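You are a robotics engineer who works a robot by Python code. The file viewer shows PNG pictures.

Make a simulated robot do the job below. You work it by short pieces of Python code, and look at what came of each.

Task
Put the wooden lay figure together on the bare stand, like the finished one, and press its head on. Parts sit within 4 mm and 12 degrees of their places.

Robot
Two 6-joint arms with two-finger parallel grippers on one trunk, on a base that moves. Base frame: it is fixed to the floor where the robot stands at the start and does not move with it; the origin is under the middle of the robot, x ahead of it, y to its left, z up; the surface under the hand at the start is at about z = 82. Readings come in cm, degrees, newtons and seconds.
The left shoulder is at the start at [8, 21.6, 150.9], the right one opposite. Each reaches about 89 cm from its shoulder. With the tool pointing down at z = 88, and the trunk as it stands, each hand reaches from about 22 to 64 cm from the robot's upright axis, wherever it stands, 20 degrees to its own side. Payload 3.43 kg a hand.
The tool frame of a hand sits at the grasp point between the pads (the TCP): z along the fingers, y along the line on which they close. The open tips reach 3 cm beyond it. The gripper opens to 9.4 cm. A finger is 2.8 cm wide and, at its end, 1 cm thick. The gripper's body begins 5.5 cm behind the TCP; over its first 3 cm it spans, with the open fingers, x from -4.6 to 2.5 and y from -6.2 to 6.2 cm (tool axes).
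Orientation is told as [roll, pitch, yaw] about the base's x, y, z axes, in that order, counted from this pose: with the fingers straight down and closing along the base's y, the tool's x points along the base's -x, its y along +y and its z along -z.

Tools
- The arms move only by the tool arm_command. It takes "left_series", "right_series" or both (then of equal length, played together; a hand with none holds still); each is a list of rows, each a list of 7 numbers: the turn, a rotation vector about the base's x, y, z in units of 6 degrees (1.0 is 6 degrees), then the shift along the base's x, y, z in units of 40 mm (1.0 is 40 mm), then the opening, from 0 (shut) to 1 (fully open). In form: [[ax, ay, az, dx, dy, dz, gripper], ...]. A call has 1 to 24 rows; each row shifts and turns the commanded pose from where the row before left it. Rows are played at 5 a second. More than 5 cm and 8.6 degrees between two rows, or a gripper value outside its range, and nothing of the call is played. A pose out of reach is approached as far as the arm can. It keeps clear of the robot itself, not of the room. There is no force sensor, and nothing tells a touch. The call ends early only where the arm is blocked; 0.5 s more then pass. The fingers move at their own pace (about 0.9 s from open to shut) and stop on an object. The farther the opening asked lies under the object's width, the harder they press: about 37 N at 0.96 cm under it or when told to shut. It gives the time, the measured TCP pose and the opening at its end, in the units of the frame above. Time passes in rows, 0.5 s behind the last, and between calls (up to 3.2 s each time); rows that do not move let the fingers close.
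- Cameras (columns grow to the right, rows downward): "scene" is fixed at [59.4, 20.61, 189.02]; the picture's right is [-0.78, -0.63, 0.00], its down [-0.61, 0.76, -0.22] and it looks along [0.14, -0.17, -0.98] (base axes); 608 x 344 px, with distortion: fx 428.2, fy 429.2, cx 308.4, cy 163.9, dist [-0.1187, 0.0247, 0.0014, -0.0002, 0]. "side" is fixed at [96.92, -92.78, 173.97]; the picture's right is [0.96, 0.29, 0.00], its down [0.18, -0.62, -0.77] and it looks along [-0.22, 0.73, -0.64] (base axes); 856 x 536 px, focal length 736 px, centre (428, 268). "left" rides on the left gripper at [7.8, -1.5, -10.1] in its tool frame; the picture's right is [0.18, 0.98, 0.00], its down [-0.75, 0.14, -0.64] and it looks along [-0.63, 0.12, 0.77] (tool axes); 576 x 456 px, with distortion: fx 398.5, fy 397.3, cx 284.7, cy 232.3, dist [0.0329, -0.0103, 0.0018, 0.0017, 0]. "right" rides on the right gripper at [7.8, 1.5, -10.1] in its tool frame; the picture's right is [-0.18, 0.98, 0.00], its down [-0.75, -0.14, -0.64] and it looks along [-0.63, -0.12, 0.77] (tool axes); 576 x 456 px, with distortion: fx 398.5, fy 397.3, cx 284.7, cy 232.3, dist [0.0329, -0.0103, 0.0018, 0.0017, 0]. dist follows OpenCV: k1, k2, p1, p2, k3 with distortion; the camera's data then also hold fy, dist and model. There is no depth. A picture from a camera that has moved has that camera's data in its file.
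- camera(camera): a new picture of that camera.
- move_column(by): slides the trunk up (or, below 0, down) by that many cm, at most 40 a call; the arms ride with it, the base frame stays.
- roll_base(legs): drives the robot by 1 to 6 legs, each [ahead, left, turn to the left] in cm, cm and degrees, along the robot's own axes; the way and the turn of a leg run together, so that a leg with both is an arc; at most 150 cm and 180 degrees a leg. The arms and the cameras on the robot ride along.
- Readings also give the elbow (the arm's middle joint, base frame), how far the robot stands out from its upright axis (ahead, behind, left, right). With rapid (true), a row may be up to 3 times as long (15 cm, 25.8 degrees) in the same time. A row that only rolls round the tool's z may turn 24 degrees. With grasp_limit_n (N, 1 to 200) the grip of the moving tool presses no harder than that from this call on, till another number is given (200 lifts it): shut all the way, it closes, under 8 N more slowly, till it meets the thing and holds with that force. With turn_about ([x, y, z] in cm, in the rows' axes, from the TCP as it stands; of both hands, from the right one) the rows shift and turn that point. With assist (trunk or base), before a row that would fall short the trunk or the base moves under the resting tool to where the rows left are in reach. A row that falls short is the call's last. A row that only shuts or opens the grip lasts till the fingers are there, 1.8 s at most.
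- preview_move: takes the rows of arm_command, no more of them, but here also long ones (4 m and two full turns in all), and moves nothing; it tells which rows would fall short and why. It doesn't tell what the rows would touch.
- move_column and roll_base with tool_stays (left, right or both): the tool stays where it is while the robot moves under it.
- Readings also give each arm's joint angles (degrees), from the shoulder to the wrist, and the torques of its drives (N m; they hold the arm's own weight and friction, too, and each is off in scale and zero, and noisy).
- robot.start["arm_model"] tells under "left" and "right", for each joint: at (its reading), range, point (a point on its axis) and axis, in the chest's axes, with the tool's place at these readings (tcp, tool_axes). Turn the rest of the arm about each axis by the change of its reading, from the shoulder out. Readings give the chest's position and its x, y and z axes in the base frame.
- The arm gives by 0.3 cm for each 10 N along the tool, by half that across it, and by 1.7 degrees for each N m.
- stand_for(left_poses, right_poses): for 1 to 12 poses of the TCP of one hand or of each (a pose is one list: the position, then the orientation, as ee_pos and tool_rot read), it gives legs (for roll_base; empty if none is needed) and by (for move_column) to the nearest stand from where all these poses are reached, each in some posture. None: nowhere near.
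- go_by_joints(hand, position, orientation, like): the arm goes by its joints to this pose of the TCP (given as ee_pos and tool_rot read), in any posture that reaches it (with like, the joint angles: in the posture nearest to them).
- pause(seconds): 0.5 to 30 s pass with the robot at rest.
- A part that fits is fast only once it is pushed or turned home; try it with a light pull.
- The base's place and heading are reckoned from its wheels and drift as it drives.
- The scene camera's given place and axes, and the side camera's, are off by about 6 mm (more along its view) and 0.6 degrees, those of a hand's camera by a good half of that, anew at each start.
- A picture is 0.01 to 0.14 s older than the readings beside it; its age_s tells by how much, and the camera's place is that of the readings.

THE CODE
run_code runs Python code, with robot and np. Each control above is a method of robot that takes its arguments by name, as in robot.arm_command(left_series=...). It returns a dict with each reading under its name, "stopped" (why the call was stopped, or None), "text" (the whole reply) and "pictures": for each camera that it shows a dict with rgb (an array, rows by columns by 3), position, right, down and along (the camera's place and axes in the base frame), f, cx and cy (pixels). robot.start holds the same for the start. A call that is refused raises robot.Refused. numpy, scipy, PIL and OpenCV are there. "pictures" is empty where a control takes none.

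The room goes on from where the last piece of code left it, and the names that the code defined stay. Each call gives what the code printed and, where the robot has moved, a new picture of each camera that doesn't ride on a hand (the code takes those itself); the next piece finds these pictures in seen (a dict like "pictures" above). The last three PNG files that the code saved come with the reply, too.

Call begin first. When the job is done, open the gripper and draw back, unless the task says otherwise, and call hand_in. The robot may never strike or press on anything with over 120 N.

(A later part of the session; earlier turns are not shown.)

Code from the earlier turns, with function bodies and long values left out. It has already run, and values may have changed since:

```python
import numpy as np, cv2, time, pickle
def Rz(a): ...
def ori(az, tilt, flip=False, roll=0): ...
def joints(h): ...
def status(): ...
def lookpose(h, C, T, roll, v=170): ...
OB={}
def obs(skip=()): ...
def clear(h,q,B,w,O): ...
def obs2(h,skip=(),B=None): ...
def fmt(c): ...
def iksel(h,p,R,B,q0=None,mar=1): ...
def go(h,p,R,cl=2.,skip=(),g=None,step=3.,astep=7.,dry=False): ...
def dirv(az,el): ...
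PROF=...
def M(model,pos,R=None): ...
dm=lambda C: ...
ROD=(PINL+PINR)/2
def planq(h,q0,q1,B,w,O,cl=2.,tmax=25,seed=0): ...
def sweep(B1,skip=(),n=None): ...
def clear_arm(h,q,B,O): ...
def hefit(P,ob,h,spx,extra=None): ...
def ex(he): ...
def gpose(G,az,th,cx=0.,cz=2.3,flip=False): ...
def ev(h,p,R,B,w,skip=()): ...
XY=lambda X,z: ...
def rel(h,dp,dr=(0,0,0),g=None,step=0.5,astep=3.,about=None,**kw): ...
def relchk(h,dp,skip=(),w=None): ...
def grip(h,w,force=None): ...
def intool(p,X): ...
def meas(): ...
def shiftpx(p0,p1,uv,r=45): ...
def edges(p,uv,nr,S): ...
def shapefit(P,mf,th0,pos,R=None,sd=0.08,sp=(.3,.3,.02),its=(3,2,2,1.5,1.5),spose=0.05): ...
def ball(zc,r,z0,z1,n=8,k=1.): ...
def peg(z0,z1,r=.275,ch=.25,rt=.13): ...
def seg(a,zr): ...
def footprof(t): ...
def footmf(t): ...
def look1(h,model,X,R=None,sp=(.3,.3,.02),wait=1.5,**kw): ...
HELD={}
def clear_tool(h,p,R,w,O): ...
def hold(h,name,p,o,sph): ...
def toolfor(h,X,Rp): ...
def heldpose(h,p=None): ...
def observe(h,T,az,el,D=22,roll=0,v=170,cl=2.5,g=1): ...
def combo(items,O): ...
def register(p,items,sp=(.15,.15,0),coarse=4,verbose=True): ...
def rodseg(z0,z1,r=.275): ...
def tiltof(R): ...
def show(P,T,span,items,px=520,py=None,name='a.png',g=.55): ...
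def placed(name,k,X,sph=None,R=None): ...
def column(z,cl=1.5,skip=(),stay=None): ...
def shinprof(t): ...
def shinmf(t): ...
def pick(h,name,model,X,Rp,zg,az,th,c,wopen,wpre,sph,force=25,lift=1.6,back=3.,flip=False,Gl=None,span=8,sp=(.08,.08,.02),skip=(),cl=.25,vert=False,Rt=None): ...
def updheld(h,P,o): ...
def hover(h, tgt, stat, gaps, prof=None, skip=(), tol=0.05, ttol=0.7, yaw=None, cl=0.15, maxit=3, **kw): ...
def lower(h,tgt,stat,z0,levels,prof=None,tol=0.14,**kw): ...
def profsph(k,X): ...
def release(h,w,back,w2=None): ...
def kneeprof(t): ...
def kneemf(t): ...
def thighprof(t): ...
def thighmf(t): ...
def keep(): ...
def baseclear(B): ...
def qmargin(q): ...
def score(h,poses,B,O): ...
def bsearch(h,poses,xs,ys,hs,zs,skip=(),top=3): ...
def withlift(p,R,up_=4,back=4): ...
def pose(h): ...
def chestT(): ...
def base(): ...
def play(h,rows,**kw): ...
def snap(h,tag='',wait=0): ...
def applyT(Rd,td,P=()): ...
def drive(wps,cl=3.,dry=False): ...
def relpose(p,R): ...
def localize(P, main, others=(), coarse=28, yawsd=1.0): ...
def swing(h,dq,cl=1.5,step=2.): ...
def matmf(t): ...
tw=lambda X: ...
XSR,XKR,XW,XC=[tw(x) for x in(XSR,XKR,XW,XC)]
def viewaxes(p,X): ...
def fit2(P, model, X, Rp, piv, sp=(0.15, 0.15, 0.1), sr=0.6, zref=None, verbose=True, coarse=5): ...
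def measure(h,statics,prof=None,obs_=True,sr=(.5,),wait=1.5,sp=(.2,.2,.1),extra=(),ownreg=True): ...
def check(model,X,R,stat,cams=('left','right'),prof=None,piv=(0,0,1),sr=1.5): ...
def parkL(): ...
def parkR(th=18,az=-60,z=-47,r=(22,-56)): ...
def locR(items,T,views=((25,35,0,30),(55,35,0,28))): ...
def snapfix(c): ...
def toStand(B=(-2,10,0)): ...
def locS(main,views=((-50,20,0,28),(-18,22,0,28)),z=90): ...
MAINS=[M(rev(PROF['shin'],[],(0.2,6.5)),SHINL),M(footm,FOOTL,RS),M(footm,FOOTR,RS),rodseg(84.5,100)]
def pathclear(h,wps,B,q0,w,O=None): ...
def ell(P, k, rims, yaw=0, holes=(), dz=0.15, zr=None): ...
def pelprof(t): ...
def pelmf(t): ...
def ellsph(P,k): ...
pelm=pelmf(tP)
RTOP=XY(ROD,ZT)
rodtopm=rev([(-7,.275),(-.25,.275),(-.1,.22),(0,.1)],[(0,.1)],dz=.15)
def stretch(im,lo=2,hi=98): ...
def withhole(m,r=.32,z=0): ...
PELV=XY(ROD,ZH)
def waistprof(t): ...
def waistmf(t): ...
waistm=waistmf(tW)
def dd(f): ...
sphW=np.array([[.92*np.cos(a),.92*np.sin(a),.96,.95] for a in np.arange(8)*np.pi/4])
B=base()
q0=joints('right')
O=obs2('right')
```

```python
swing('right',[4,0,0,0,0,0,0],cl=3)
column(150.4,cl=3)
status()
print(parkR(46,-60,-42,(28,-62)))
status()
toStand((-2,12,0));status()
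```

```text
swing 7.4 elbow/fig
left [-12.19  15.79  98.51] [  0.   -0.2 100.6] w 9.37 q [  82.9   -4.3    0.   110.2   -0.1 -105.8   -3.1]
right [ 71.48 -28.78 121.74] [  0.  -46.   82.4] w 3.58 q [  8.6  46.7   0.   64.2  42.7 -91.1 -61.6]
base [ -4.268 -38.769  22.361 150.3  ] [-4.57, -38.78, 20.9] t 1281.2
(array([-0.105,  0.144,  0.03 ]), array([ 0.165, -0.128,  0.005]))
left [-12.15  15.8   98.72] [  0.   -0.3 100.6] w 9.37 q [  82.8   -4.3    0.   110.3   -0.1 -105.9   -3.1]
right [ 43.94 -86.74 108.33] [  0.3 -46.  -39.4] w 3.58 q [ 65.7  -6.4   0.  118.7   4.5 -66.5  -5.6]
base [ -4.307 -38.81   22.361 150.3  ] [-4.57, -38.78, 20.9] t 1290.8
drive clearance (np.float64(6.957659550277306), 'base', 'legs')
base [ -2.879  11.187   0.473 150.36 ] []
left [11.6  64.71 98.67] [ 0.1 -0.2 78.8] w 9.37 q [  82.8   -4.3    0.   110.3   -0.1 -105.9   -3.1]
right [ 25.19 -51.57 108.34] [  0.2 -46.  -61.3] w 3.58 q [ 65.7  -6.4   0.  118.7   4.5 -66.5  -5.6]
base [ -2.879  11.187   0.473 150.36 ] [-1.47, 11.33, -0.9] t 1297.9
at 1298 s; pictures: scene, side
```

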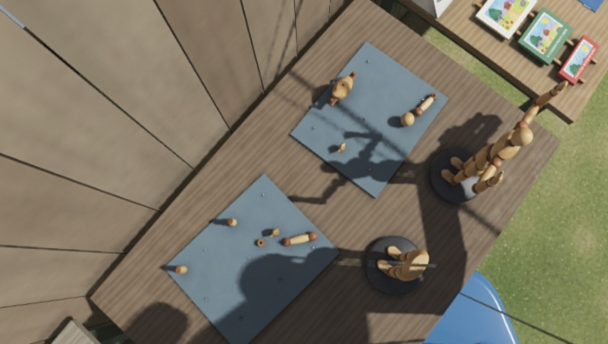

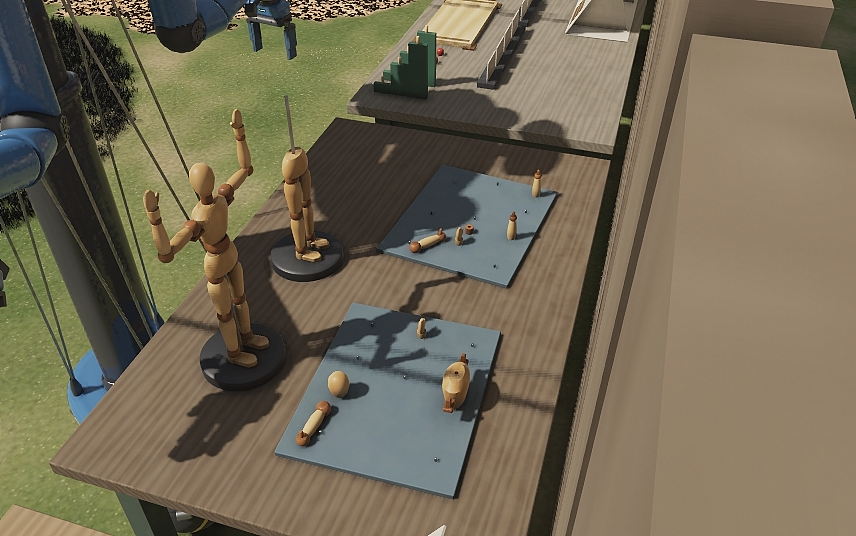

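```python
L=locS(MAINS);status()
B=base()
for az in (10,20,30,40,50,60):
    out=[]
    for z in (120,117.2,112,106.1):
        p,R=toolfor('right',XY(ROD,z),Rz(az-88))
        q=iksel('right',p,R,B)
        HELD['right']['on']=False
        out.append(None if q is None else (round(qmargin(q)),fmt(min(clear_arm('right',q,B,obs()))),fmt(min([c for c in clear_tool('right',p,R,3.6,obs()) if 'tip' not in c[1]]))))
        HELD['right']['on']=True
    print(az,out)
for az in (-90,-70,-50,-30):
  out=[]
  for el in (-22,-12,0,10):
    T=RTOP+[0,0,.5];p,R=lookpose('left',T-dirv(az,el)*22,T,0,170);q=iksel('left',p,R,B)
    out.append(None if q is None else (el,round(qmargin(q)),fmt(clear('left',q,B,9.4,obs()))))
  print(az,out)
```

```text
coarse [1.029 0.142] inl 0.61 n 467
  coarse [0.722 0.333] inl 0.59 n 481
  tri z err 0.02281779085021185
  yaw 0.3707994637833816 inl 0.57 n 705
drift [-0.95 -0.46  0.  ] yaw 0.3366182989986658 inl 0.61 sd [0.009 0.007 0.035]
left [31.64 11.19 97.97] [  8.8 -39.2 -33.4] w 9.37 q [-52.8 -23.6   0.  116.7 -24.5 -60.7  29.5]
right [ 25.17 -51.58 108.33] [  0.2 -46.  -61.4] w 3.58 q [ 65.7  -6.4   0.  118.7   4.5 -66.5  -5.6]
base [ -1.938  11.889   0.136 150.36 ] [-1.47, 11.33, -0.9] t 1310.3
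10 [(4, '16.0 arm/column', '5.3 fin+/rod'), (7, '16.0 arm/column', '3.1 fin+/rod'), (12, '15.6 fore/rod', '1.5 fin+/rod'), (20, '12.6 fore/rod', '1.5 fin+/rod')]
20 [(3, '17.4 arm/column', '5.3 fin+/rod'), (5, '16.9 fore/fig', '3.1 fin+/rod'), (11, '14.9 fore/fig', '1.5 fin+/rod'), (19, '12.6 fore/rod', '1.5 fin+/rod')]
30 [(2, '16.1 fore/fig', '5.3 fin+/rod'), (5, '15.1 fore/fig', '3.1 fin+/rod'), (11, '12.7 fore/fig', '1.5 fin+/rod'), (19, '11.4 fore/fig', '1.5 fin+/rod')]
40 [(4, '14.3 fore/fig', '5.3 fin+/rod'), (6, '13.1 fore/fig', '3.1 fin+/rod'), (12, '10.4 fore/fig', '1.5 fin+/rod'), (20, '8.9 fore/fig', '1.5 fin+/rod')]
50 [(6, '12.4 fore/fig', '5.3 fin+/rod'), (8, '11.2 fore/fig', '3.1 fin+/rod'), (14, '8.1 fore/fig', '1.5 fin+/rod'), (22, '6.3 fore/fig', '1.5 fin+/rod')]
60 [(9, '10.5 fore/fig', '5.3 fin+/rod'), (12, '9.2 fore/fig', '3.1 fin+/rod'), (17, '5.8 fore/fig', '1.5 fin+/rod'), (25, '3.7 fore/fig', '1.5 fin+/rod')]
-90 [(-22, 17, '7.0 tip+/rod'), (-12, 13, '7.2 tip+/rod'), (0, 7, '7.3 tip+/rod'), None]
-70 [(-22, 29, '7.0 tip+/rod'), (-12, 21, '7.2 tip+/rod'), (0, 15, '7.3 tip+/rod'), (10, 11, '7.4 tip+/rod')]
-50 [(-22, 18, '7.0 tip+/rod'), (-12, 10, '7.2 tip+/rod'), (0, 4, '7.3 tip+/rod'), (10, 1, '7.4 tip+/rod')]
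-30 [(-22, 12, '7.0 tip+/rod'), (-12, 8, '7.2 tip+/rod'), (0, 1, '7.3 tip+/rod'), None]
at 1310 s; pictures: scene, side
```

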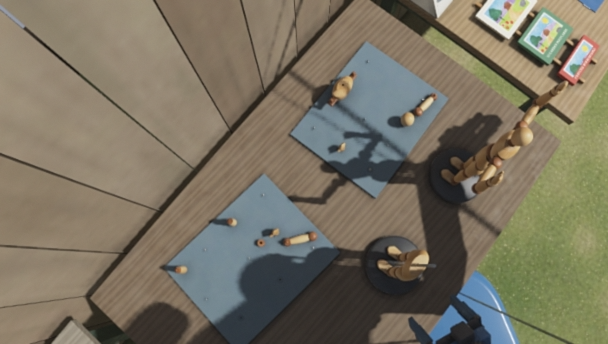

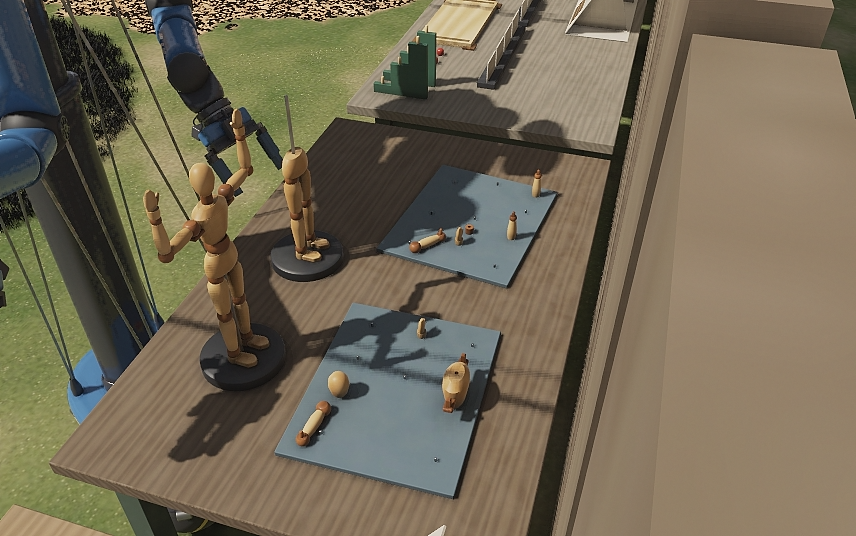

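```python
observe('left',RTOP+[0,0,.5],-62,-22,22,cl=2)
H=HELD['right'];print(H.keys());H['model']=withhole(waistm)
STAT=[M(rodtopm,RTOP)]
Rw=Rz(48-88)
p,R=toolfor('right',RTOP+[0,0,2.0],Rw)
print(go('right',p,R,cl=1.2))
P,o=measure('right',STAT,PROF['waist'])
print(o['pos']-RTOP,tiltof(o['R']))
show(P,RTOP+[0,0,1.5],8,[M(H['model'],o['pos'],o['R'])]+STAT)
status()
```

```text
dict_keys(['name', 'pos', 'R', 'sph', 'model', 'piv', 'on'])
(array([-0.132,  0.016,  0.079]), array([ 0.053, -0.008,  0.325]))
  reg right [ 0.074 -0.05   0.   ] sd [0.008 0.015 0.   ] inl 0.84 n 50
  reg left [-0.099  0.005  0.   ] sd [0.006 0.023 0.   ] inl 0.97 n 102
  view right [ 0.025  0.004 -0.189] inl 0.68 n 152
  view left [ 0.191  0.032 -0.144] inl 0.90 n 164
[-0.204 -0.198  2.088] [-0.188 -0.111]
left [ 39.13  14.31 115.65] [  50.2  -76.1 -114.4] w 9.37 q [  1.1 -19.8   0.  123.3  74.  -66.7 -81.9]
right [ 42.38   5.29 122.46] [ -0.3 -46.   46.8] w 3.58 q [ -12.5    0.4    0.   141.1   24.8 -100.1  -21.6]
base [ -1.928  11.9     0.136 150.36 ] [-1.47, 11.33, -0.9] t 1325.7
at 1326 s; pictures: scene, side, a.png
```

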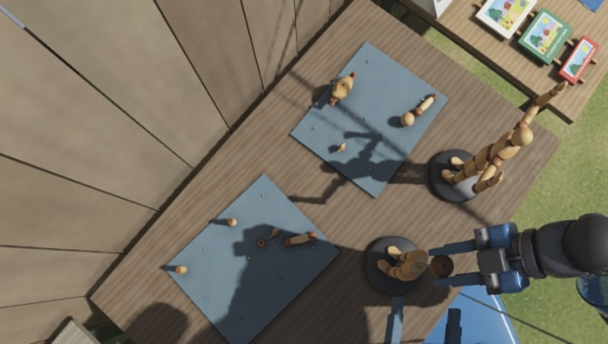

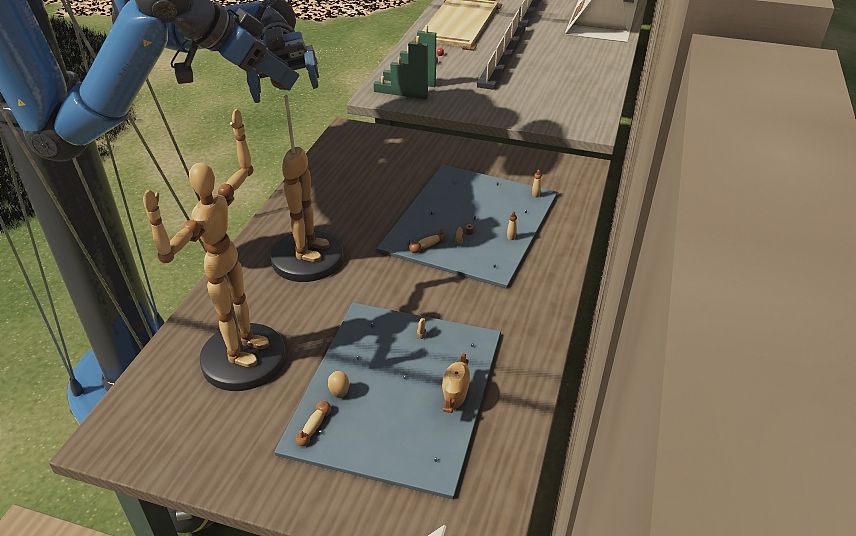

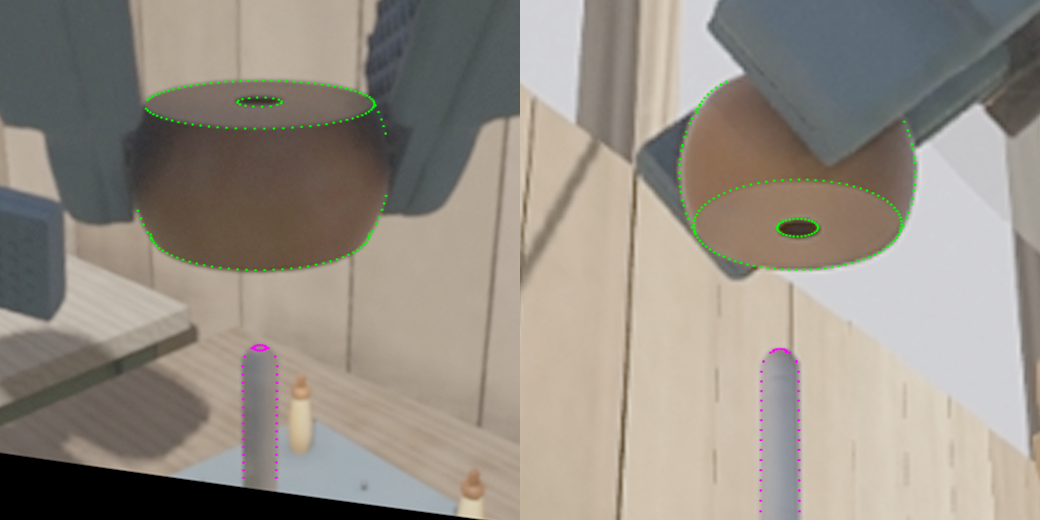

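```python
P,o=hover('right',RTOP,STAT,[0.8,0.3],PROF['waist'],skip=('rod',),sr=(.5,))
show(P,RTOP+[0,0,.7],6,[M(H['model'],o['pos'],o['R'])]+STAT)
```

```text
reg right [ 0.079 -0.052  0.   ] sd [0.008 0.016 0.   ] inl 0.84 n 50
  reg left [-0.098  0.005  0.   ] sd [0.006 0.023 0.   ] inl 0.97 n 102
  view right [ 0.031  0.004 -0.179] inl 0.69 n 153
  view left [ 0.189  0.031 -0.153] inl 0.90 n 164
offset [-0.203 -0.198  2.089] tilt [-0.18  -0.108] yaw err 0.0
  reg right [ 0.086 -0.029  0.   ] sd [0.007 0.017 0.   ] inl 0.85 n 66
  reg left [-0.099 -0.001  0.   ] sd [0.006 0.023 0.   ] inl 1.00 n 102
  view right [-0.016 -0.007 -0.044] inl 0.80 n 153
  view left [ 0.037  0.038 -0.17 ] inl 0.91 n 162
offset [-0.008  0.035  0.701] tilt [-0.26  -0.052] yaw err 0.0
  reg right [0.063 0.022 0.   ] sd [0.007 0.148 0.   ] inl 1.00 n 50
  reg left [-0.099 -0.005  0.   ] sd [0.006 0.023 0.   ] inl 0.98 n 102
  view right [-0.003 -0.024 -0.001] inl 0.83 n 151
  view left [-0.002  0.065 -0.134] inl 0.90 n 163
offset [0.029 0.039 0.355] tilt [-0.351  0.049] yaw err 0.0
at 1333 s; pictures: scene, side, a.png
```

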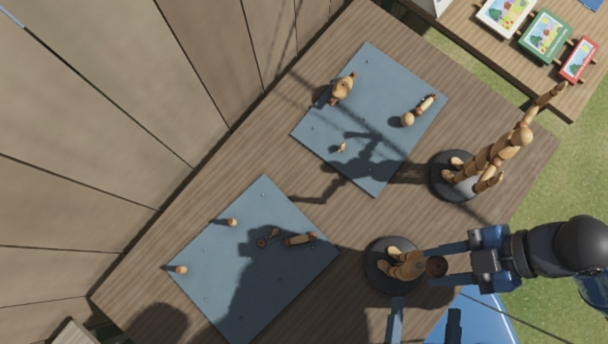

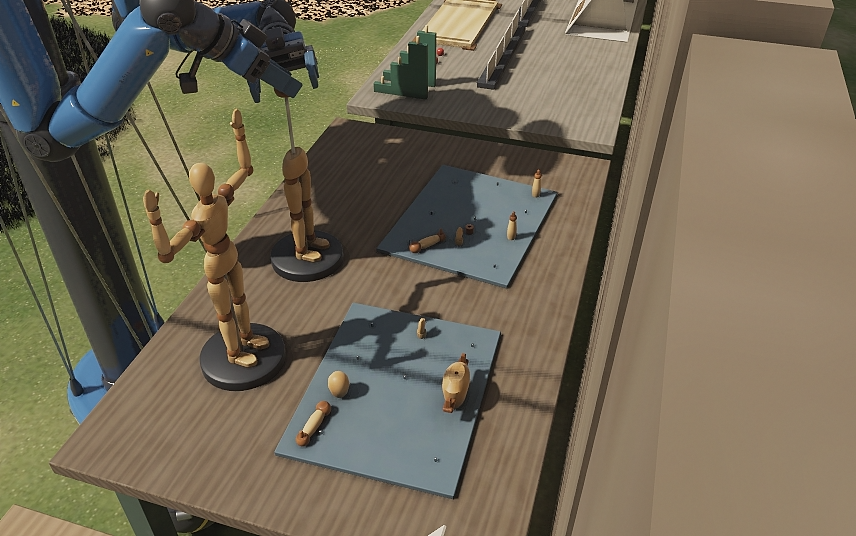

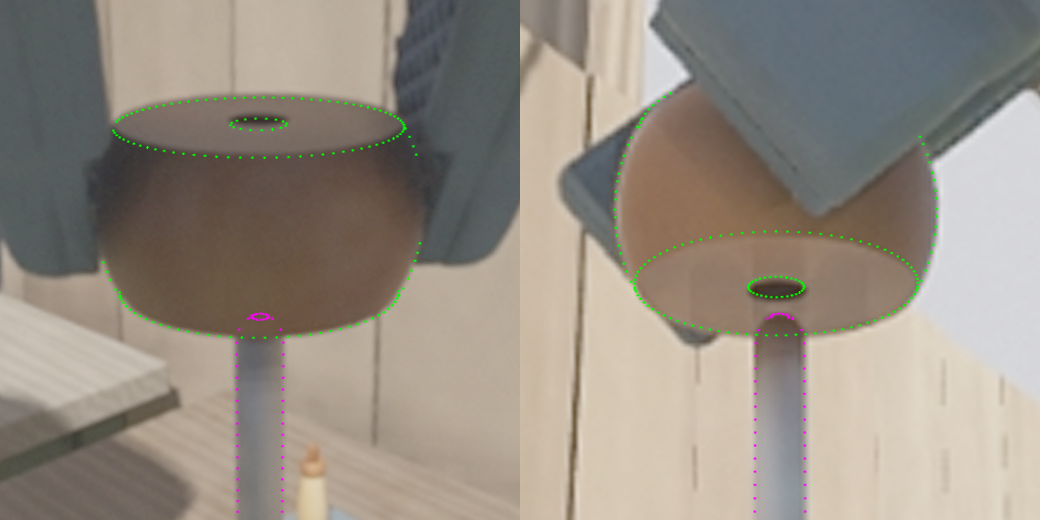

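```python
tg=RTOP-[0,0,2.6]
P,o,ok=lower('right',tg,STAT,2.955,[2.1,1.2,0],PROF['waist'],ownreg=False,tol=.18)
show(P,RTOP+[0,0,-1],7,[M(H['model'],o['pos'],o['R'])]+STAT);status()
```

```text
reg left [-0.099 -0.014  0.   ] sd [0.006 0.149 0.   ] inl 0.99 n 86
  view right [-0.003 -0.041 -0.034] inl 0.81 n 155
  view left [-0.019  0.003 -0.004] inl 0.90 n 162
level 2.1 offset [ 0.073 -0.09   2.133] tilt [-0.366 -0.05 ] slip [-0.026 -0.001  0.005]
  reg left [-0.1   -0.012  0.   ] sd [0.007 0.149 0.   ] inl 1.00 n 72
  view right [-0.003 -0.041 -0.018] inl 0.81 n 155
  view left [-0.013 -0.029  0.049] inl 0.84 n 162
level 1.2 offset [ 0.077 -0.087  1.231] tilt [-0.322  0.001] slip [-0.033  0.001 -0.011]
  reg left [-0.099 -0.011  0.   ] sd [0.008 0.149 0.   ] inl 1.00 n 56
  view right [-0.003 -0.041 -0.016] inl 0.74 n 155
  view left [0.01  0.011 0.009] inl 0.82 n 161
level 0 offset [ 0.068 -0.007  0.017] tilt [-0.304  0.03 ] slip [-0.006  0.001 -0.016]
left [ 39.12  14.31 115.65] [  50.2  -76.1 -114.4] w 9.37 q [  1.1 -19.8   0.  123.3  74.  -66.7 -81.9]
right [ 42.62   5.5  117.75] [ -0.3 -46.1  46.8] w 3.58 q [-12.7  -4.9   0.  136.   24.3 -90.6 -25.7]
base [ -1.938  11.899   0.136 150.36 ] [-1.47, 11.33, -0.9] t 1342.2
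at 1342 s; pictures: scene, side, a.png
```

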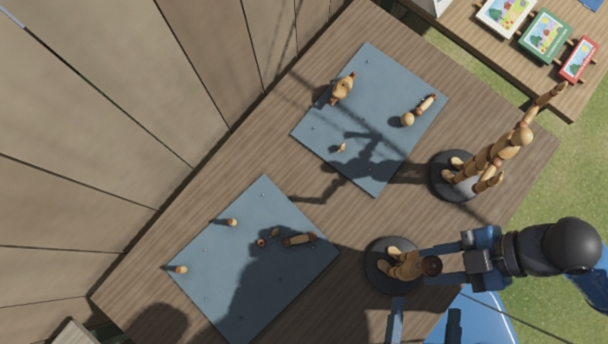

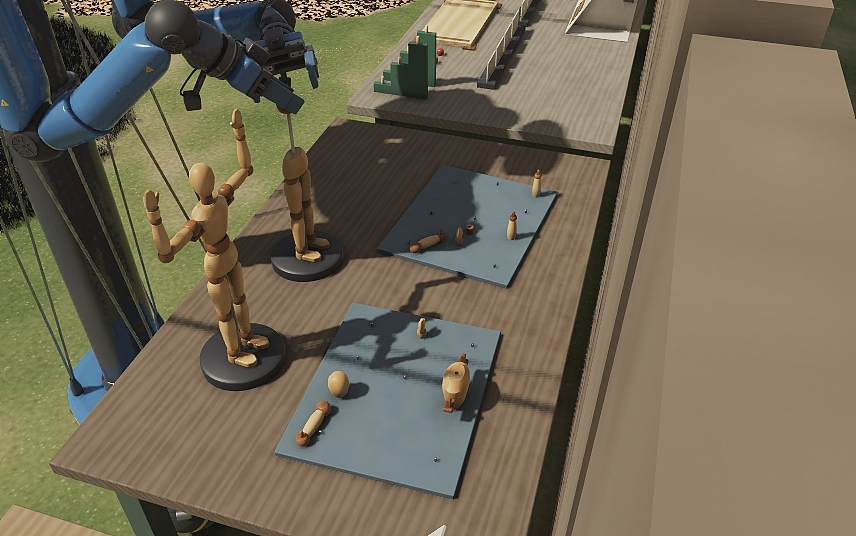

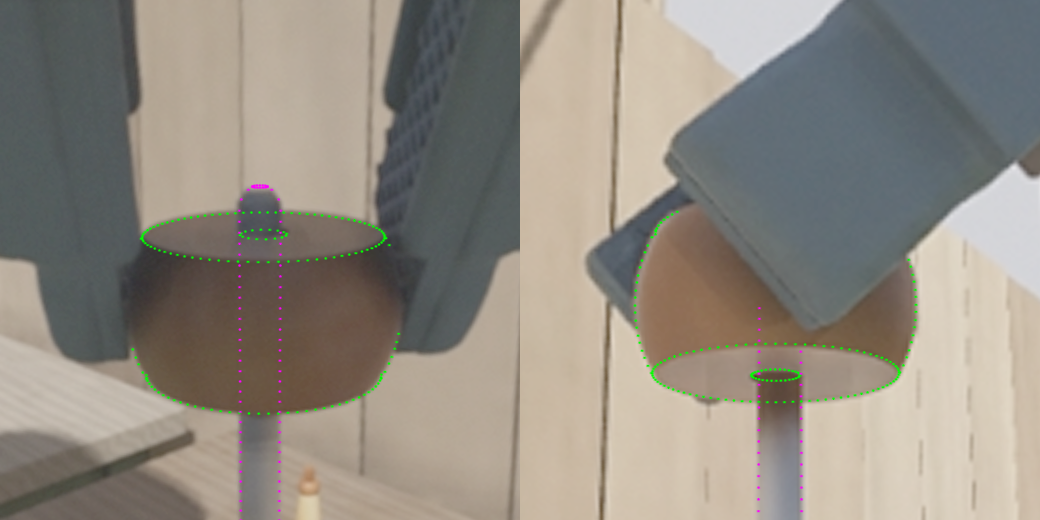

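```python
ZW=PELV[2]+3.395;TW=XY(ROD,ZW)
observe('left',TW+[0,0,2],-55,5,22,cl=2)
STATP=[M(rodtopm,RTOP),M(pelm,PELV,Rz(0.6)),M(rodseg(-11,-4),RTOP)] 
P,o=measure('right',STATP,PROF['waist'],ownreg=False)
print(o['pos']-TW)
show(P,TW+[0,0,4],18,[M(H['model'],o['pos'],o['R'])]+STATP);status()
```

```text
Traceback (most recent call last):
  File "code136", line 4, in <module>
    P,o=measure('right',STATP,PROF['waist'],ownreg=False)
        ~~~~~~~^^^^^^^^^^^^^^^^^^^^^^^^^^^^^^^^^^^^^^^^^^
TypeError: 'dict' object is not callable
at 1345 s; pictures: scene, side
```

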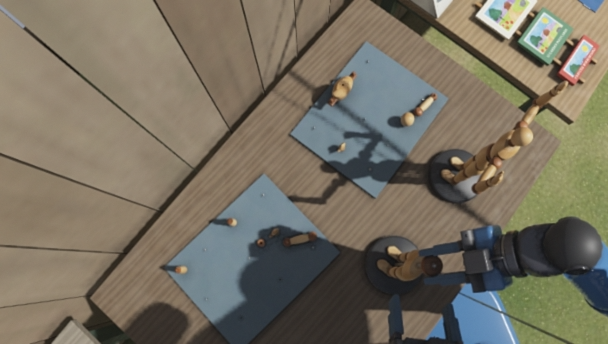

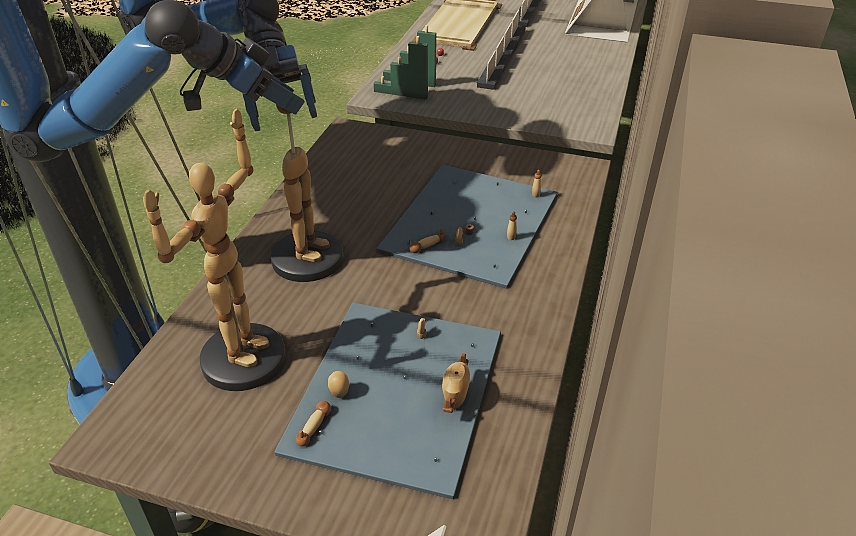

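```python
print(dd(rodseg))
STATP=[M(rodtopm,RTOP),M(pelm,PELV,Rz(0.6)),rodseg(106.3,113)] 
P,o=measure('right',STATP,PROF['waist'],ownreg=False)
print(o['pos']-TW)
show(P,TW+[0,0,4],18,[M(H['model'],o['pos'],o['R'])]+STATP);status()
```

```text
M rev 0 r ('z1', 'z0') - r 0.25 ('dz',) () XY ROD z0 () () RET;
  reg left [-0.072 -0.079  0.   ] sd [0.006 0.007 0.   ] inl 0.82 n 342
  view right [-0.002 -0.04  -0.02 ] inl 0.75 n 155
  view left [0.035 0.06  0.054] inl 0.83 n 90
[ 0.055 -0.023  8.549]
left [ 38.28  13.69 110.52] [ 14.  -52.6 -73.9] w 9.37 q [-11.3 -19.2   0.  129.8  36.5 -70.3 -54.2]
right [ 42.62   5.5  117.76] [ -0.3 -46.1  46.8] w 3.58 q [-12.7  -4.9   0.  136.   24.3 -90.6 -25.7]
base [ -1.938  11.899   0.136 150.36 ] [-1.47, 11.33, -0.9] t 1346.7
at 1347 s; pictures: scene, side, a.png
```

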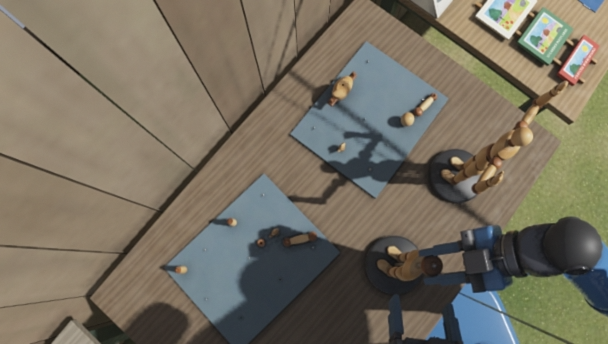

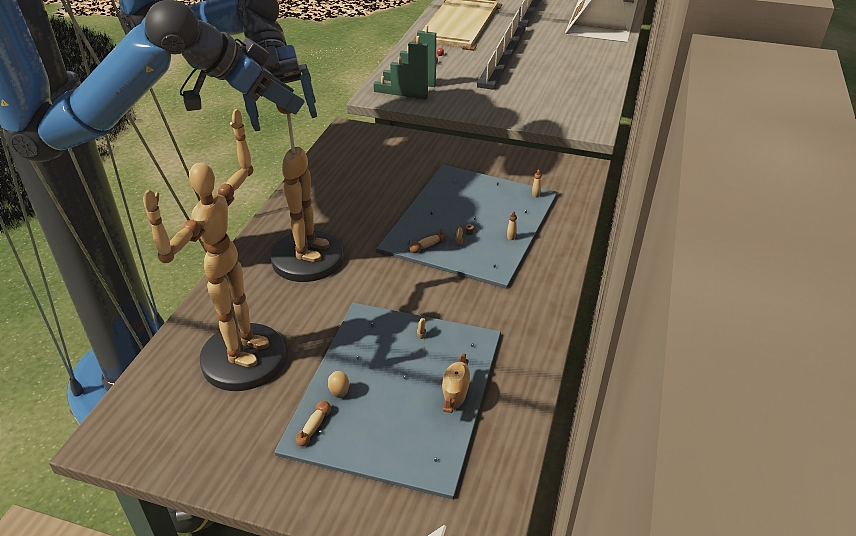

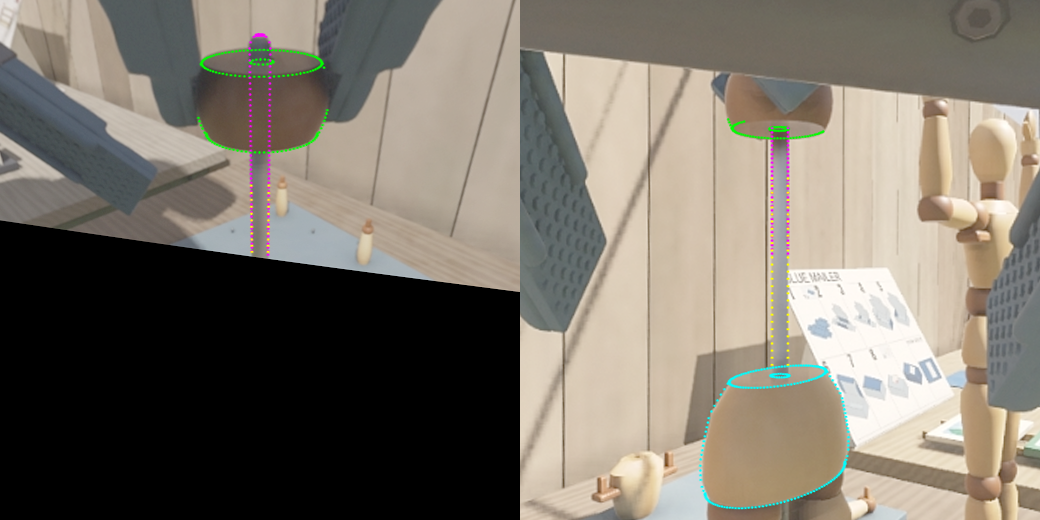

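```python
print(relchk('right',[0,0,-8.5],skip=('rod','pelvis')))
STATP=[M(rodtopm,RTOP),M(pelm,PELV,Rz(0.6))]
z=8.55
for lv in (6,3.2,0.8):
    rel('right',[0,0,lv-z],step=0.3);z=lv
    P,o=measure('right',STATP,PROF['waist'],ownreg=False);e=o['pos']-TW;print(lv,e,tiltof(o['R']))
    if e[2]>lv+.25 or np.abs(tiltof(o['R'])).max()>2: break
show(P,TW+[0,0,1],9,[M(H['model'],o['pos'],o['R'])]+STATP);status()
```

```text
2.4 held/thighL
  reg left [-0.073 -0.082  0.   ] sd [0.009 0.008 0.   ] inl 0.77 n 255
  view right [-0.002 -0.04  -0.014] inl 0.78 n 155
  view left [-0.006  0.02   0.128] inl 0.86 n 155
6 [0.064 0.029 6.063] [-0.249 -0.066]
  reg left [-0.068 -0.081  0.   ] sd [0.01  0.008 0.   ] inl 0.79 n 242
  view right [ 0.002 -0.042 -0.006] inl 0.76 n 155
  view left [ 0.007  0.047 -0.052] inl 0.96 n 76
3.2 [ 0.106 -0.055  3.227] [-0.337  0.041]
  reg left [-0.067 -0.082  0.   ] sd [0.008 0.008 0.   ] inl 0.77 n 275
  view right [ 0.004 -0.041 -0.022] inl 0.78 n 155
  view left [ 0.017  0.001 -0.029] inl 0.90 n 68
0.8 [ 0.103 -0.072  0.849] [-0.342  0.033]
left [ 38.28  13.69 110.52] [ 14.  -52.6 -73.9] w 9.37 q [-11.3 -19.2   0.  129.8  36.5 -70.3 -54.2]
right [ 42.77   5.48 110.14] [ -0.3 -46.1  46.8] w 3.58 q [-12.7 -11.1   0.  126.4  25.  -76.2 -32.4]
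base [ -1.938  11.899   0.136 150.36 ] [-1.47, 11.33, -0.9] t 1357.9
at 1358 s; pictures: scene, side, a.png
```

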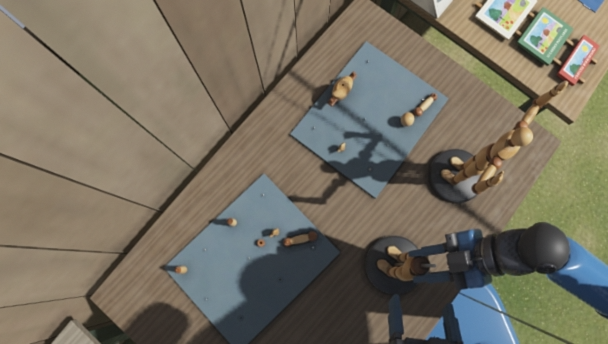

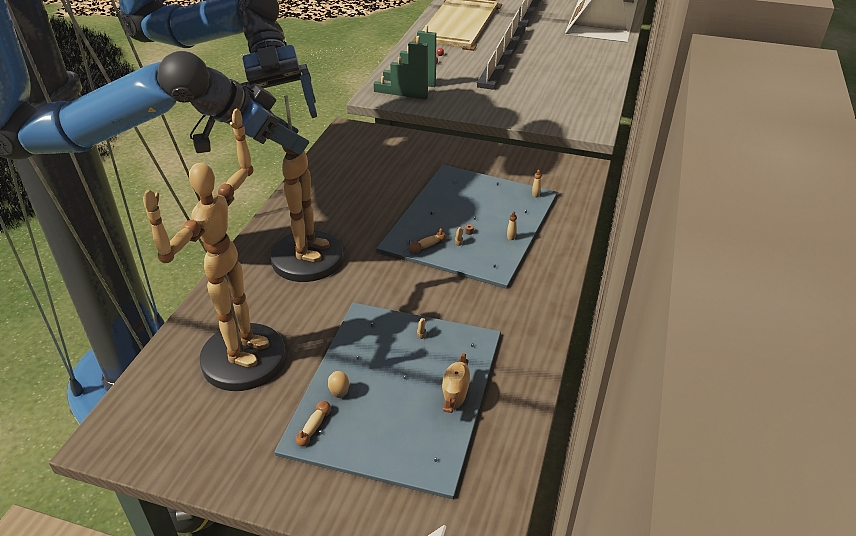

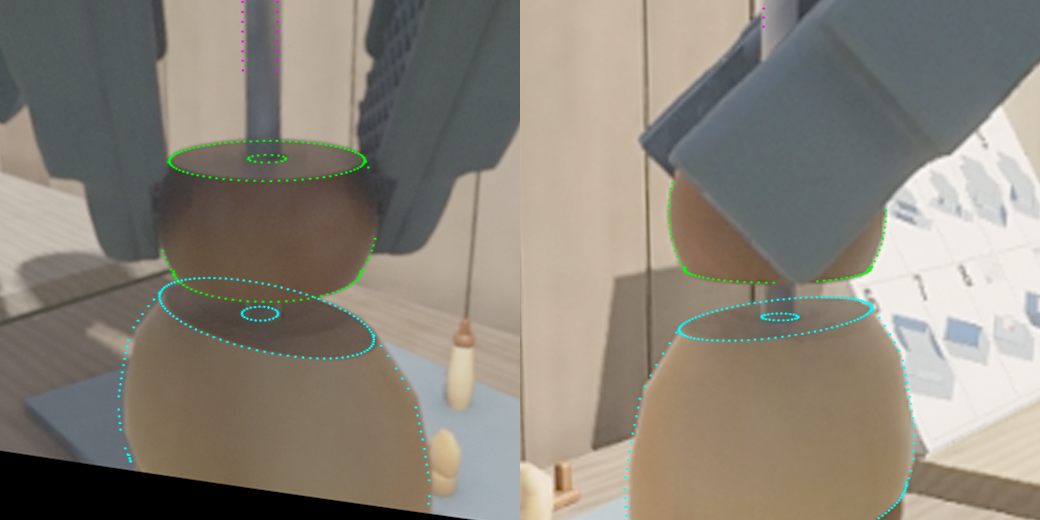

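```python
rel('right',[-0.06,0.04,-0.78],step=0.15)
P,o=measure('right',STATP,PROF['waist'],ownreg=False);e=o['pos']-TW;print(e,tiltof(o['R']))
R=pose('right')[1];u=-R[:,2]
Hh=release('right',5.2,[u*1.0,u*4.0])
placed('waist','waist',TW,sphW)
P,o=check(waistm,TW,np.eye(3),STATP,prof=PROF['waist'])
show(P,TW+[0,0,1],9,[M(waistm,o['pos'],o['R'])]+STATP);status()
```

```text
reg left [-0.068 -0.098  0.   ] sd [0.008 0.009 0.   ] inl 0.81 n 192
  view right [ 0.001 -0.041 -0.047] inl 0.69 n 155
  view left [ 0.055 -0.005 -0.045] inl 0.65 n 63
[ 0.049 -0.051  0.042] [-0.365 -0.002]
  reg left [-0.066 -0.096  0.   ] sd [0.008 0.009 0.   ] inl 0.84 n 196
  reg right [ 0.08  -0.059  0.   ] sd [0.006 0.014 0.   ] inl 0.84 n 121
  view left [ 0.    -0.022  0.2  ] inl 0.62 n 183
  view right [-0.027 -0.043 -0.179] inl 0.68 n 179
placed offset [-0.011  0.023  0.034] tilt [-0.017 -0.258]
left [ 38.29  13.69 110.51] [ 14.  -52.6 -73.9] w 9.37 q [-11.3 -19.2   0.  129.8  36.5 -70.3 -54.2]
right [ 40.05   2.87 112.76] [ -0.3 -46.1  46.8] w 5.14 q [ -8.  -14.4   0.  134.4  27.5 -82.2 -34. ]
base [ -1.938  11.899   0.136 150.36 ] [-1.47, 11.33, -0.9] t 1366.7
at 1367 s; pictures: scene, side, a.png
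```

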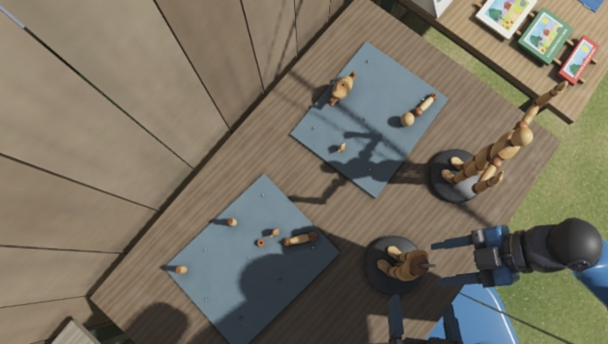

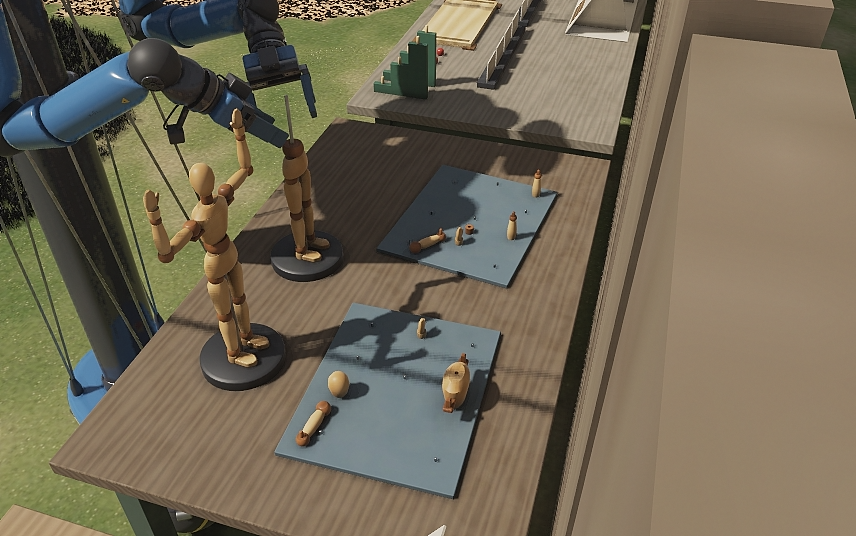

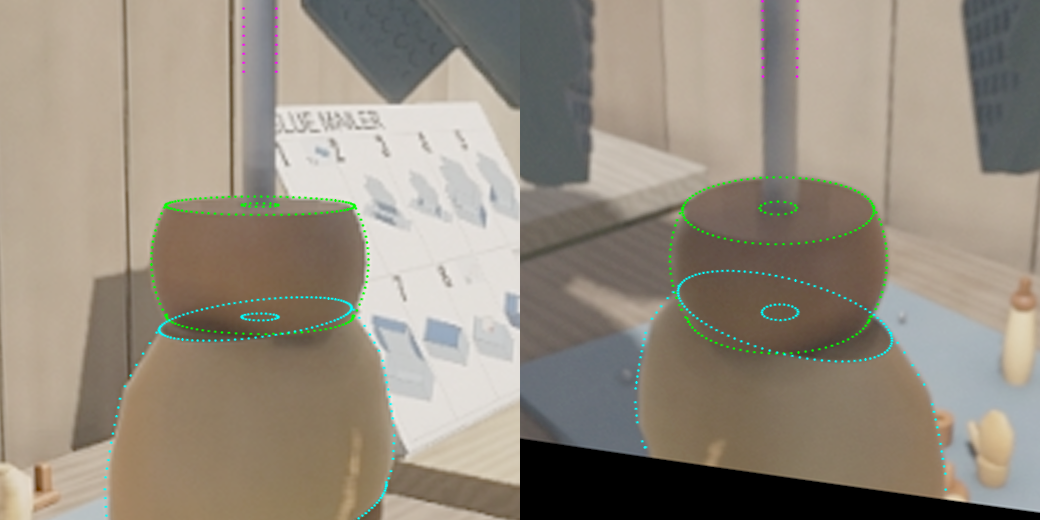

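```python
ZC=ZW+1.923;TC=XY(ROD,ZC)
for th in (46,35):
    p,R=gpose(XY(XC,87.3),91,th,0.3,1.5)
    print(th,bsearch('right',withlift(p,R),(-4,-7),(-30,-36,-42,-48,-54),(30,40,50,60,70),(122,127,132),skip=('chest',),top=6))
B=base()
for az in (-130,-120,-105,-90):
    p,R=gpose(XY(ROD,ZC+4.3),az,48,0.3,1.5);q=iksel('left',p,R,B)
    print(az,None if q is None else (q.round(),round(qmargin(q)),fmt(min(clear_arm('left',q,B,obs())))))
for BB in ([-2,12,0,150.4],[-8,12,0,150.4],[-10,20,0,150.4],[-14,12,0,150.4],[-14,20,0,150.4]):
  BB=np.array(BB,float)
  for az in (35,50,60):
    out=[]
    for z in (119.2,117.2,ZC):
        p,R=gpose(XY(ROD,z+4.3),az,46,0.3,1.5);q=iksel('right',p,R,BB)
        out.append(None if q is None else (round(qmargin(q)),fmt(min(clear_arm('right',q,BB,obs()))),fmt(min([c for c in clear_tool('right',p,R,4,obs(('rod','waist','pelvis')))]))))
    print(BB,az,out)
```

```text
46 [(9.3, (-4, -54, 70, 122), np.float64(7.8), 13), (np.float64(3.92), (-4, -30, 50, 122), np.float64(0.4), 16), (np.float64(3.8), (-4, -30, 40, 122), np.float64(0.8), 10), (np.float64(3.61), (-7, -42, 70, 122), np.float64(1.0), 10), (np.float64(3.58), (-4, -36, 70, 122), np.float64(0.3), 13), (np.float64(2.93), (-4, -30, 60, 122), np.float64(-0.5), 12)]
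35 [(np.float64(8.8), (-4, -54, 70, 122), np.float64(5.9), 11), (np.float64(2.91), (-4, -30, 40, 122), np.float64(-0.7), 13), (np.float64(2.81), (-7, -42, 70, 122), np.float64(-0.5), 13), (np.float64(2.61), (-4, -30, 50, 122), np.float64(-0.9), 13), (np.float64(1.9), (-7, -36, 60, 122), np.float64(-1.5), 13), (np.float64(1.69), (-4, -36, 70, 122), np.float64(-0.8), 10)]
-130 None
-120 None
-105 (array([ -14.,   14.,    0.,  103.,   52., -109.,  -70.]), 6, '13.9 fore/rod')
-90 (array([ -14.,    8.,    0.,  112.,   47., -100.,  -59.]), 15, '14.5 fore/rod')
[ -2.   12.    0.  150.4] 35 [(2, '15.4 fore/fig', '8.3 body/fig'), (4, '14.9 fore/fig', '7.6 body/fig'), (14, '10.8 fore/fig', '6.7 tip+/thighL')]
[ -2.   12.    0.  150.4] 50 [(5, '12.7 fore/fig', '7.5 body/fig'), (7, '12.1 fore/fig', '6.5 body/fig'), (17, '7.2 fore/fig', '4.5 body/fig')]
[ -2.   12.    0.  150.4] 60 [(6, '10.8 fore/fig', '7.4 body/fig'), (10, '10.2 fore/fig', '6.1 body/fig'), (20, '4.8 fore/fig', '3.4 body/fig')]
[ -8.   12.    0.  150.4] 35 [(12, '15.9 fore/fig', '8.3 body/fig'), (14, '15.2 fore/fig', '7.6 body/fig'), (23, '10.8 fore/fig', '6.7 tip+/thighL')]
[ -8.   12.    0.  150.4] 50 [(12, '13.2 fore/fig', '7.5 body/fig'), (15, '12.4 fore/fig', '6.5 body/fig'), (26, '7.2 fore/fig', '4.5 body/fig')]
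[ -8.   12.    0.  150.4] 60 [(9, '11.4 fore/fig', '7.4 body/fig'), (12, '10.5 fore/fig', '6.1 body/fig'), (25, '4.8 fore/fig', '3.4 body/fig')]
[-10.   20.    0.  150.4] 35 [(13, '16.3 fore/fig', '8.3 body/fig'), (15, '15.4 fore/fig', '7.6 body/fig'), (24, '10.8 fore/fig', '6.7 tip+/thighL')]
[-10.   20.    0.  150.4] 50 [(8, '13.6 fore/fig', '7.5 body/fig'), (11, '12.6 fore/fig', '6.5 body/fig'), (25, '7.2 fore/fig', '4.5 body/fig')]
[-10.   20.    0.  150.4] 60 [(4, '11.7 fore/fig', '7.4 body/fig'), (7, '10.8 fore/fig', '6.1 body/fig'), (19, '4.8 fore/fig', '3.4 body/fig')]
[-14.   12.    0.  150.4] 35 [(19, '16.3 fore/fig', '8.3 body/fig'), (22, '15.4 fore/fig', '7.6 body/fig'), (33, '10.8 fore/fig', '6.7 tip+/thighL')]
[-14.   12.    0.  150.4] 50 [(15, '13.7 fore/fig', '7.5 body/fig'), (18, '12.7 fore/fig', '6.5 body/fig'), (32, '7.2 fore/fig', '4.5 body/fig')]
[-14.   12.    0.  150.4] 60 [(12, '11.9 fore/fig', '7.4 body/fig'), (15, '10.9 fore/fig', '6.1 body/fig'), (27, '4.8 fore/fig', '3.4 body/fig')]
[-14.   20.    0.  150.4] 35 [(15, '16.5 fore/fig', '8.3 body/fig'), (19, '15.5 fore/fig', '7.6 body/fig'), (31, '10.8 fore/fig', '6.7 tip+/thighL')]
[-14.   20.    0.  150.4] 50 [(11, '13.9 fore/fig', '7.5 body/fig'), (13, '12.8 fore/fig', '6.5 body/fig'), (27, '7.2 fore/fig', '4.5 body/fig')]
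[-14.   20.    0.  150.4] 60 [(7, '12.1 fore/fig', '7.4 body/fig'), (9, '11.0 fore/fig', '6.1 body/fig'), (21, '4.8 fore/fig', '3.4 body/fig')]
at 1367 s; pictures: none, as the robot has not moved
```

```python
for th in (46,):
    p,R=gpose(XY(XC,87.3),91,th,0.3,1.5)
    print(th,bsearch('right',withlift(p,R),(-4,-2),(-50,-54,-58,-62),(50,60,70,80),(120,124,128),skip=('chest',),top=10))
for BB in ([-2,12,0,150.4],[-8,12,0,150.4],[-8,20,0,150.4]):
  BB=np.array(BB,float)
  for th in (40,50,60):
    out=[]
    for az in (-130,-120,-105,-90,-60,-30,0):
        p,R=gpose(XY(ROD,ZC+4.3),az,th,0.3,1.5);q=iksel('left',p,R,BB)
        out.append(None if q is None else (az,round(qmargin(q))))
    print(BB,th,out)
  out=[]
  for az in (60,30,0,-20,-40,-60):
        p,R=gpose(XY(ROD,ZC+4.3),az,46,0.3,1.5);q=iksel('right',p,R,BB)
        out.append(None if q is None else (az,round(qmargin(q)),fmt(min(clear_arm('right',q,BB,obs())))))
  print(' right',out)
```

```text
46 [(9.4, (-4, -50, 60, 120), np.float64(7.7), 15), (9.3, (-4, -50, 70, 120), np.float64(7.0), 22), (9.3, (-4, -54, 70, 120), np.float64(7.7), 17), (9.2, (-4, -54, 80, 120), np.float64(6.8), 22), (9.2, (-4, -58, 80, 120), np.float64(7.7), 15), (np.float64(8.89), (-4, -50, 70, 124), np.float64(5.6), 17), (np.float64(8.56), (-4, -54, 80, 124), np.float64(5.4), 14), (np.float64(8.36), (-4, -50, 80, 120), np.float64(5.2), 19), (np.float64(7.75), (-4, -54, 70, 124), np.float64(7.1), 7), (np.float64(6.84), (-4, -50, 80, 124), np.float64(3.6), 20)]
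[ -2.   12.    0.  150.4] 40 [None, None, (-105, 3), (-90, 11), (-60, 24), (-30, 21), (0, 21)]
[ -2.   12.    0.  150.4] 50 [None, None, (-105, 7), (-90, 17), (-60, 23), (-30, 20), (0, 26)]
[ -2.   12.    0.  150.4] 60 [None, None, (-105, 11), (-90, 22), (-60, 25), (-30, 21), (0, 28)]
 right [(60, 20, '4.8 fore/fig'), (30, 14, '11.9 fore/fig'), (0, 17, '14.4 arm/column'), (-20, 18, '11.6 arm/column'), (-40, 6, '10.5 arm/column'), None]
[ -8.   12.    0.  150.4] 40 [None, None, (-105, 5), (-90, 12), (-60, 25), (-30, 29), (0, 25)]
[ -8.   12.    0.  150.4] 50 [None, None, (-105, 9), (-90, 17), (-60, 33), (-30, 28), (0, 34)]
[ -8.   12.    0.  150.4] 60 [None, (-120, 2), (-105, 12), (-90, 22), (-60, 34), (-30, 28), (0, 35)]
 right [(60, 25, '4.8 fore/fig'), (30, 22, '11.9 fore/fig'), (0, 25, '14.4 fore/rod'), (-20, 23, '14.4 fore/rod'), (-40, 11, '14.2 fore/rod'), None]
[ -8.   20.    0.  150.4] 40 [(-130, 2), (-120, 6), (-105, 12), (-90, 19), (-60, 30), (-30, 33), (0, 25)]
[ -8.   20.    0.  150.4] 50 [(-130, 4), (-120, 8), (-105, 16), (-90, 25), (-60, 39), (-30, 36), (0, 33)]
[ -8.   20.    0.  150.4] 60 [(-130, 5), (-120, 10), (-105, 20), (-90, 31), (-60, 39), (-30, 36), (0, 42)]
 right [(60, 18, '4.8 fore/fig'), (30, 20, '11.9 fore/fig'), (0, 19, '14.4 fore/rod'), (-20, 24, '14.4 fore/rod'), (-40, 15, '14.4 fore/rod'), (-60, 4, '13.5 fore/rod')]
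at 1367 s; pictures: none, as the robot has not moved
```

```python
R=pose('right')[1];rel('right',-R[:,2]*3,step=1.5);grip('right',9.4)
print(parkL());print(parkR())
for wp in ([(-4,12,0),(-4,-52,0),(-4,-52,70)],[(-4,12,0),(-4,-52,0),(-4,-52,45)]):
    try: drive(wp,dry=True)
    except RuntimeError as e: print(e)
status()
```

```text
(array([ 0.072, -0.263, -0.2  ]), array([ 0.017,  0.099, -0.023]))
(array([-0.003, -0.016,  0.1  ]), array([ 0.056, -0.297, -0.13 ]))
drive clearance (np.float64(1.5647735474895441), 'box', np.str_('neigh'), 'right')
drive clearance
drive clearance (np.float64(3.66948641746486), 'base', 'legs')
left [11.65 64.5  98.21] [ 0.1  0.  78.9] w 9.37 q [  82.7   -4.7    0.   109.9    0.  -105.1   -2.7]
right [ 19.55 -45.41 103.46] [  0.3 -18.1 -61.3] w 9.38 q [ 69.5  -5.5   0.  118.5   3.2 -95.2  -8.6]
base [ -2.048  11.877   0.136 150.32 ] [-1.47, 11.33, -0.9] t 1383.2
at 1383 s; pictures: scene, side
```

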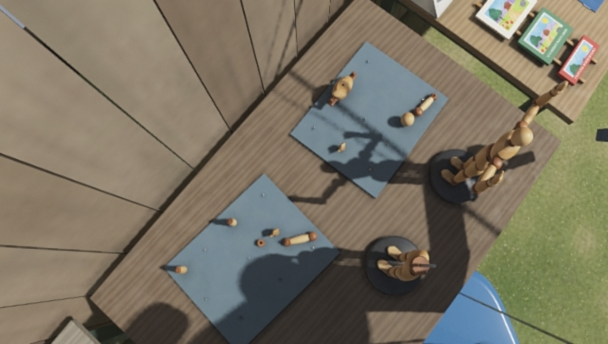

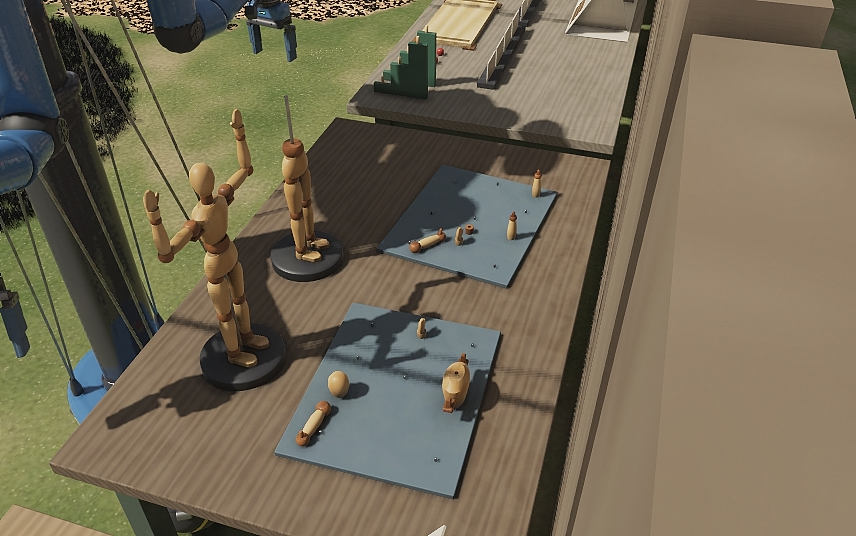

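```python
for x in (-4,-5,-6,-8):
    print(x,[round(baseclear(np.array([x,-52,h],float)),1) for h in range(0,81,10)])
p,R=gpose(XY(XC,87.3),91,46,0.3,1.5)
for BB in ([-4,-52,70,121],[-5,-51,70,121],[-6,-50,70,121],[-5,-50,70,120],[-6,-48,65,120]):
    BB=np.array(BB,float);print(BB,score('right',withlift(p,R),BB,obs(('chest',))),baseclear(BB))
print(go('right',*relpose([24,-58,-30],ori(-50,50)),cl=3))
try: drive([(-5,12,0),(-5,-51,0),(-5,-51,70)],dry=True)
except RuntimeError as e: print(e)
```

```text
-4 [np.float64(9.7), np.float64(8.5), np.float64(6.8), np.float64(5.3), np.float64(4.1), np.float64(3.5), np.float64(3.7), np.float64(4.0), np.float64(4.2)]
-5 [np.float64(10.7), np.float64(9.5), np.float64(7.8), np.float64(6.3), np.float64(5.1), np.float64(4.5), np.float64(4.7), np.float64(5.0), np.float64(5.2)]
-6 [np.float64(11.7), np.float64(10.5), np.float64(8.9), np.float64(7.3), np.float64(6.1), np.float64(5.5), np.float64(5.7), np.float64(5.9), np.float64(6.2)]
-8 [np.float64(13.7), np.float64(12.6), np.float64(10.9), np.float64(9.4), np.float64(8.1), np.float64(7.4), np.float64(7.6), np.float64(7.9), np.float64(8.2)]
[ -4. -52.  70. 121.] (np.float64(7.428259897769444), np.float64(19.547810856057232)) 3.988266908251937
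[ -5. -51.  70. 121.] (np.float64(6.458035688627901), np.float64(14.66252632604489)) 4.7473737378720315
[ -6. -50.  70. 121.] (np.float64(5.290269718682189), np.float64(8.272990209730722)) 5.569578718331194
[ -5. -50.  70. 120.] (np.float64(6.4401437674226285), np.float64(18.458204281406296)) 4.5795954609614
[ -6. -48.  65. 120.] (np.float64(5.6842819240069415), np.float64(10.226256997387388)) 5.310439953636916
(array([ 0.039,  0.272, -0.19 ]), array([-0.021,  0.489, -0.281]))
drive clearance (np.float64(4.239638244300082), 'tip-', np.str_('neigh'), 'right')
at 1385 s; pictures: scene, side
```

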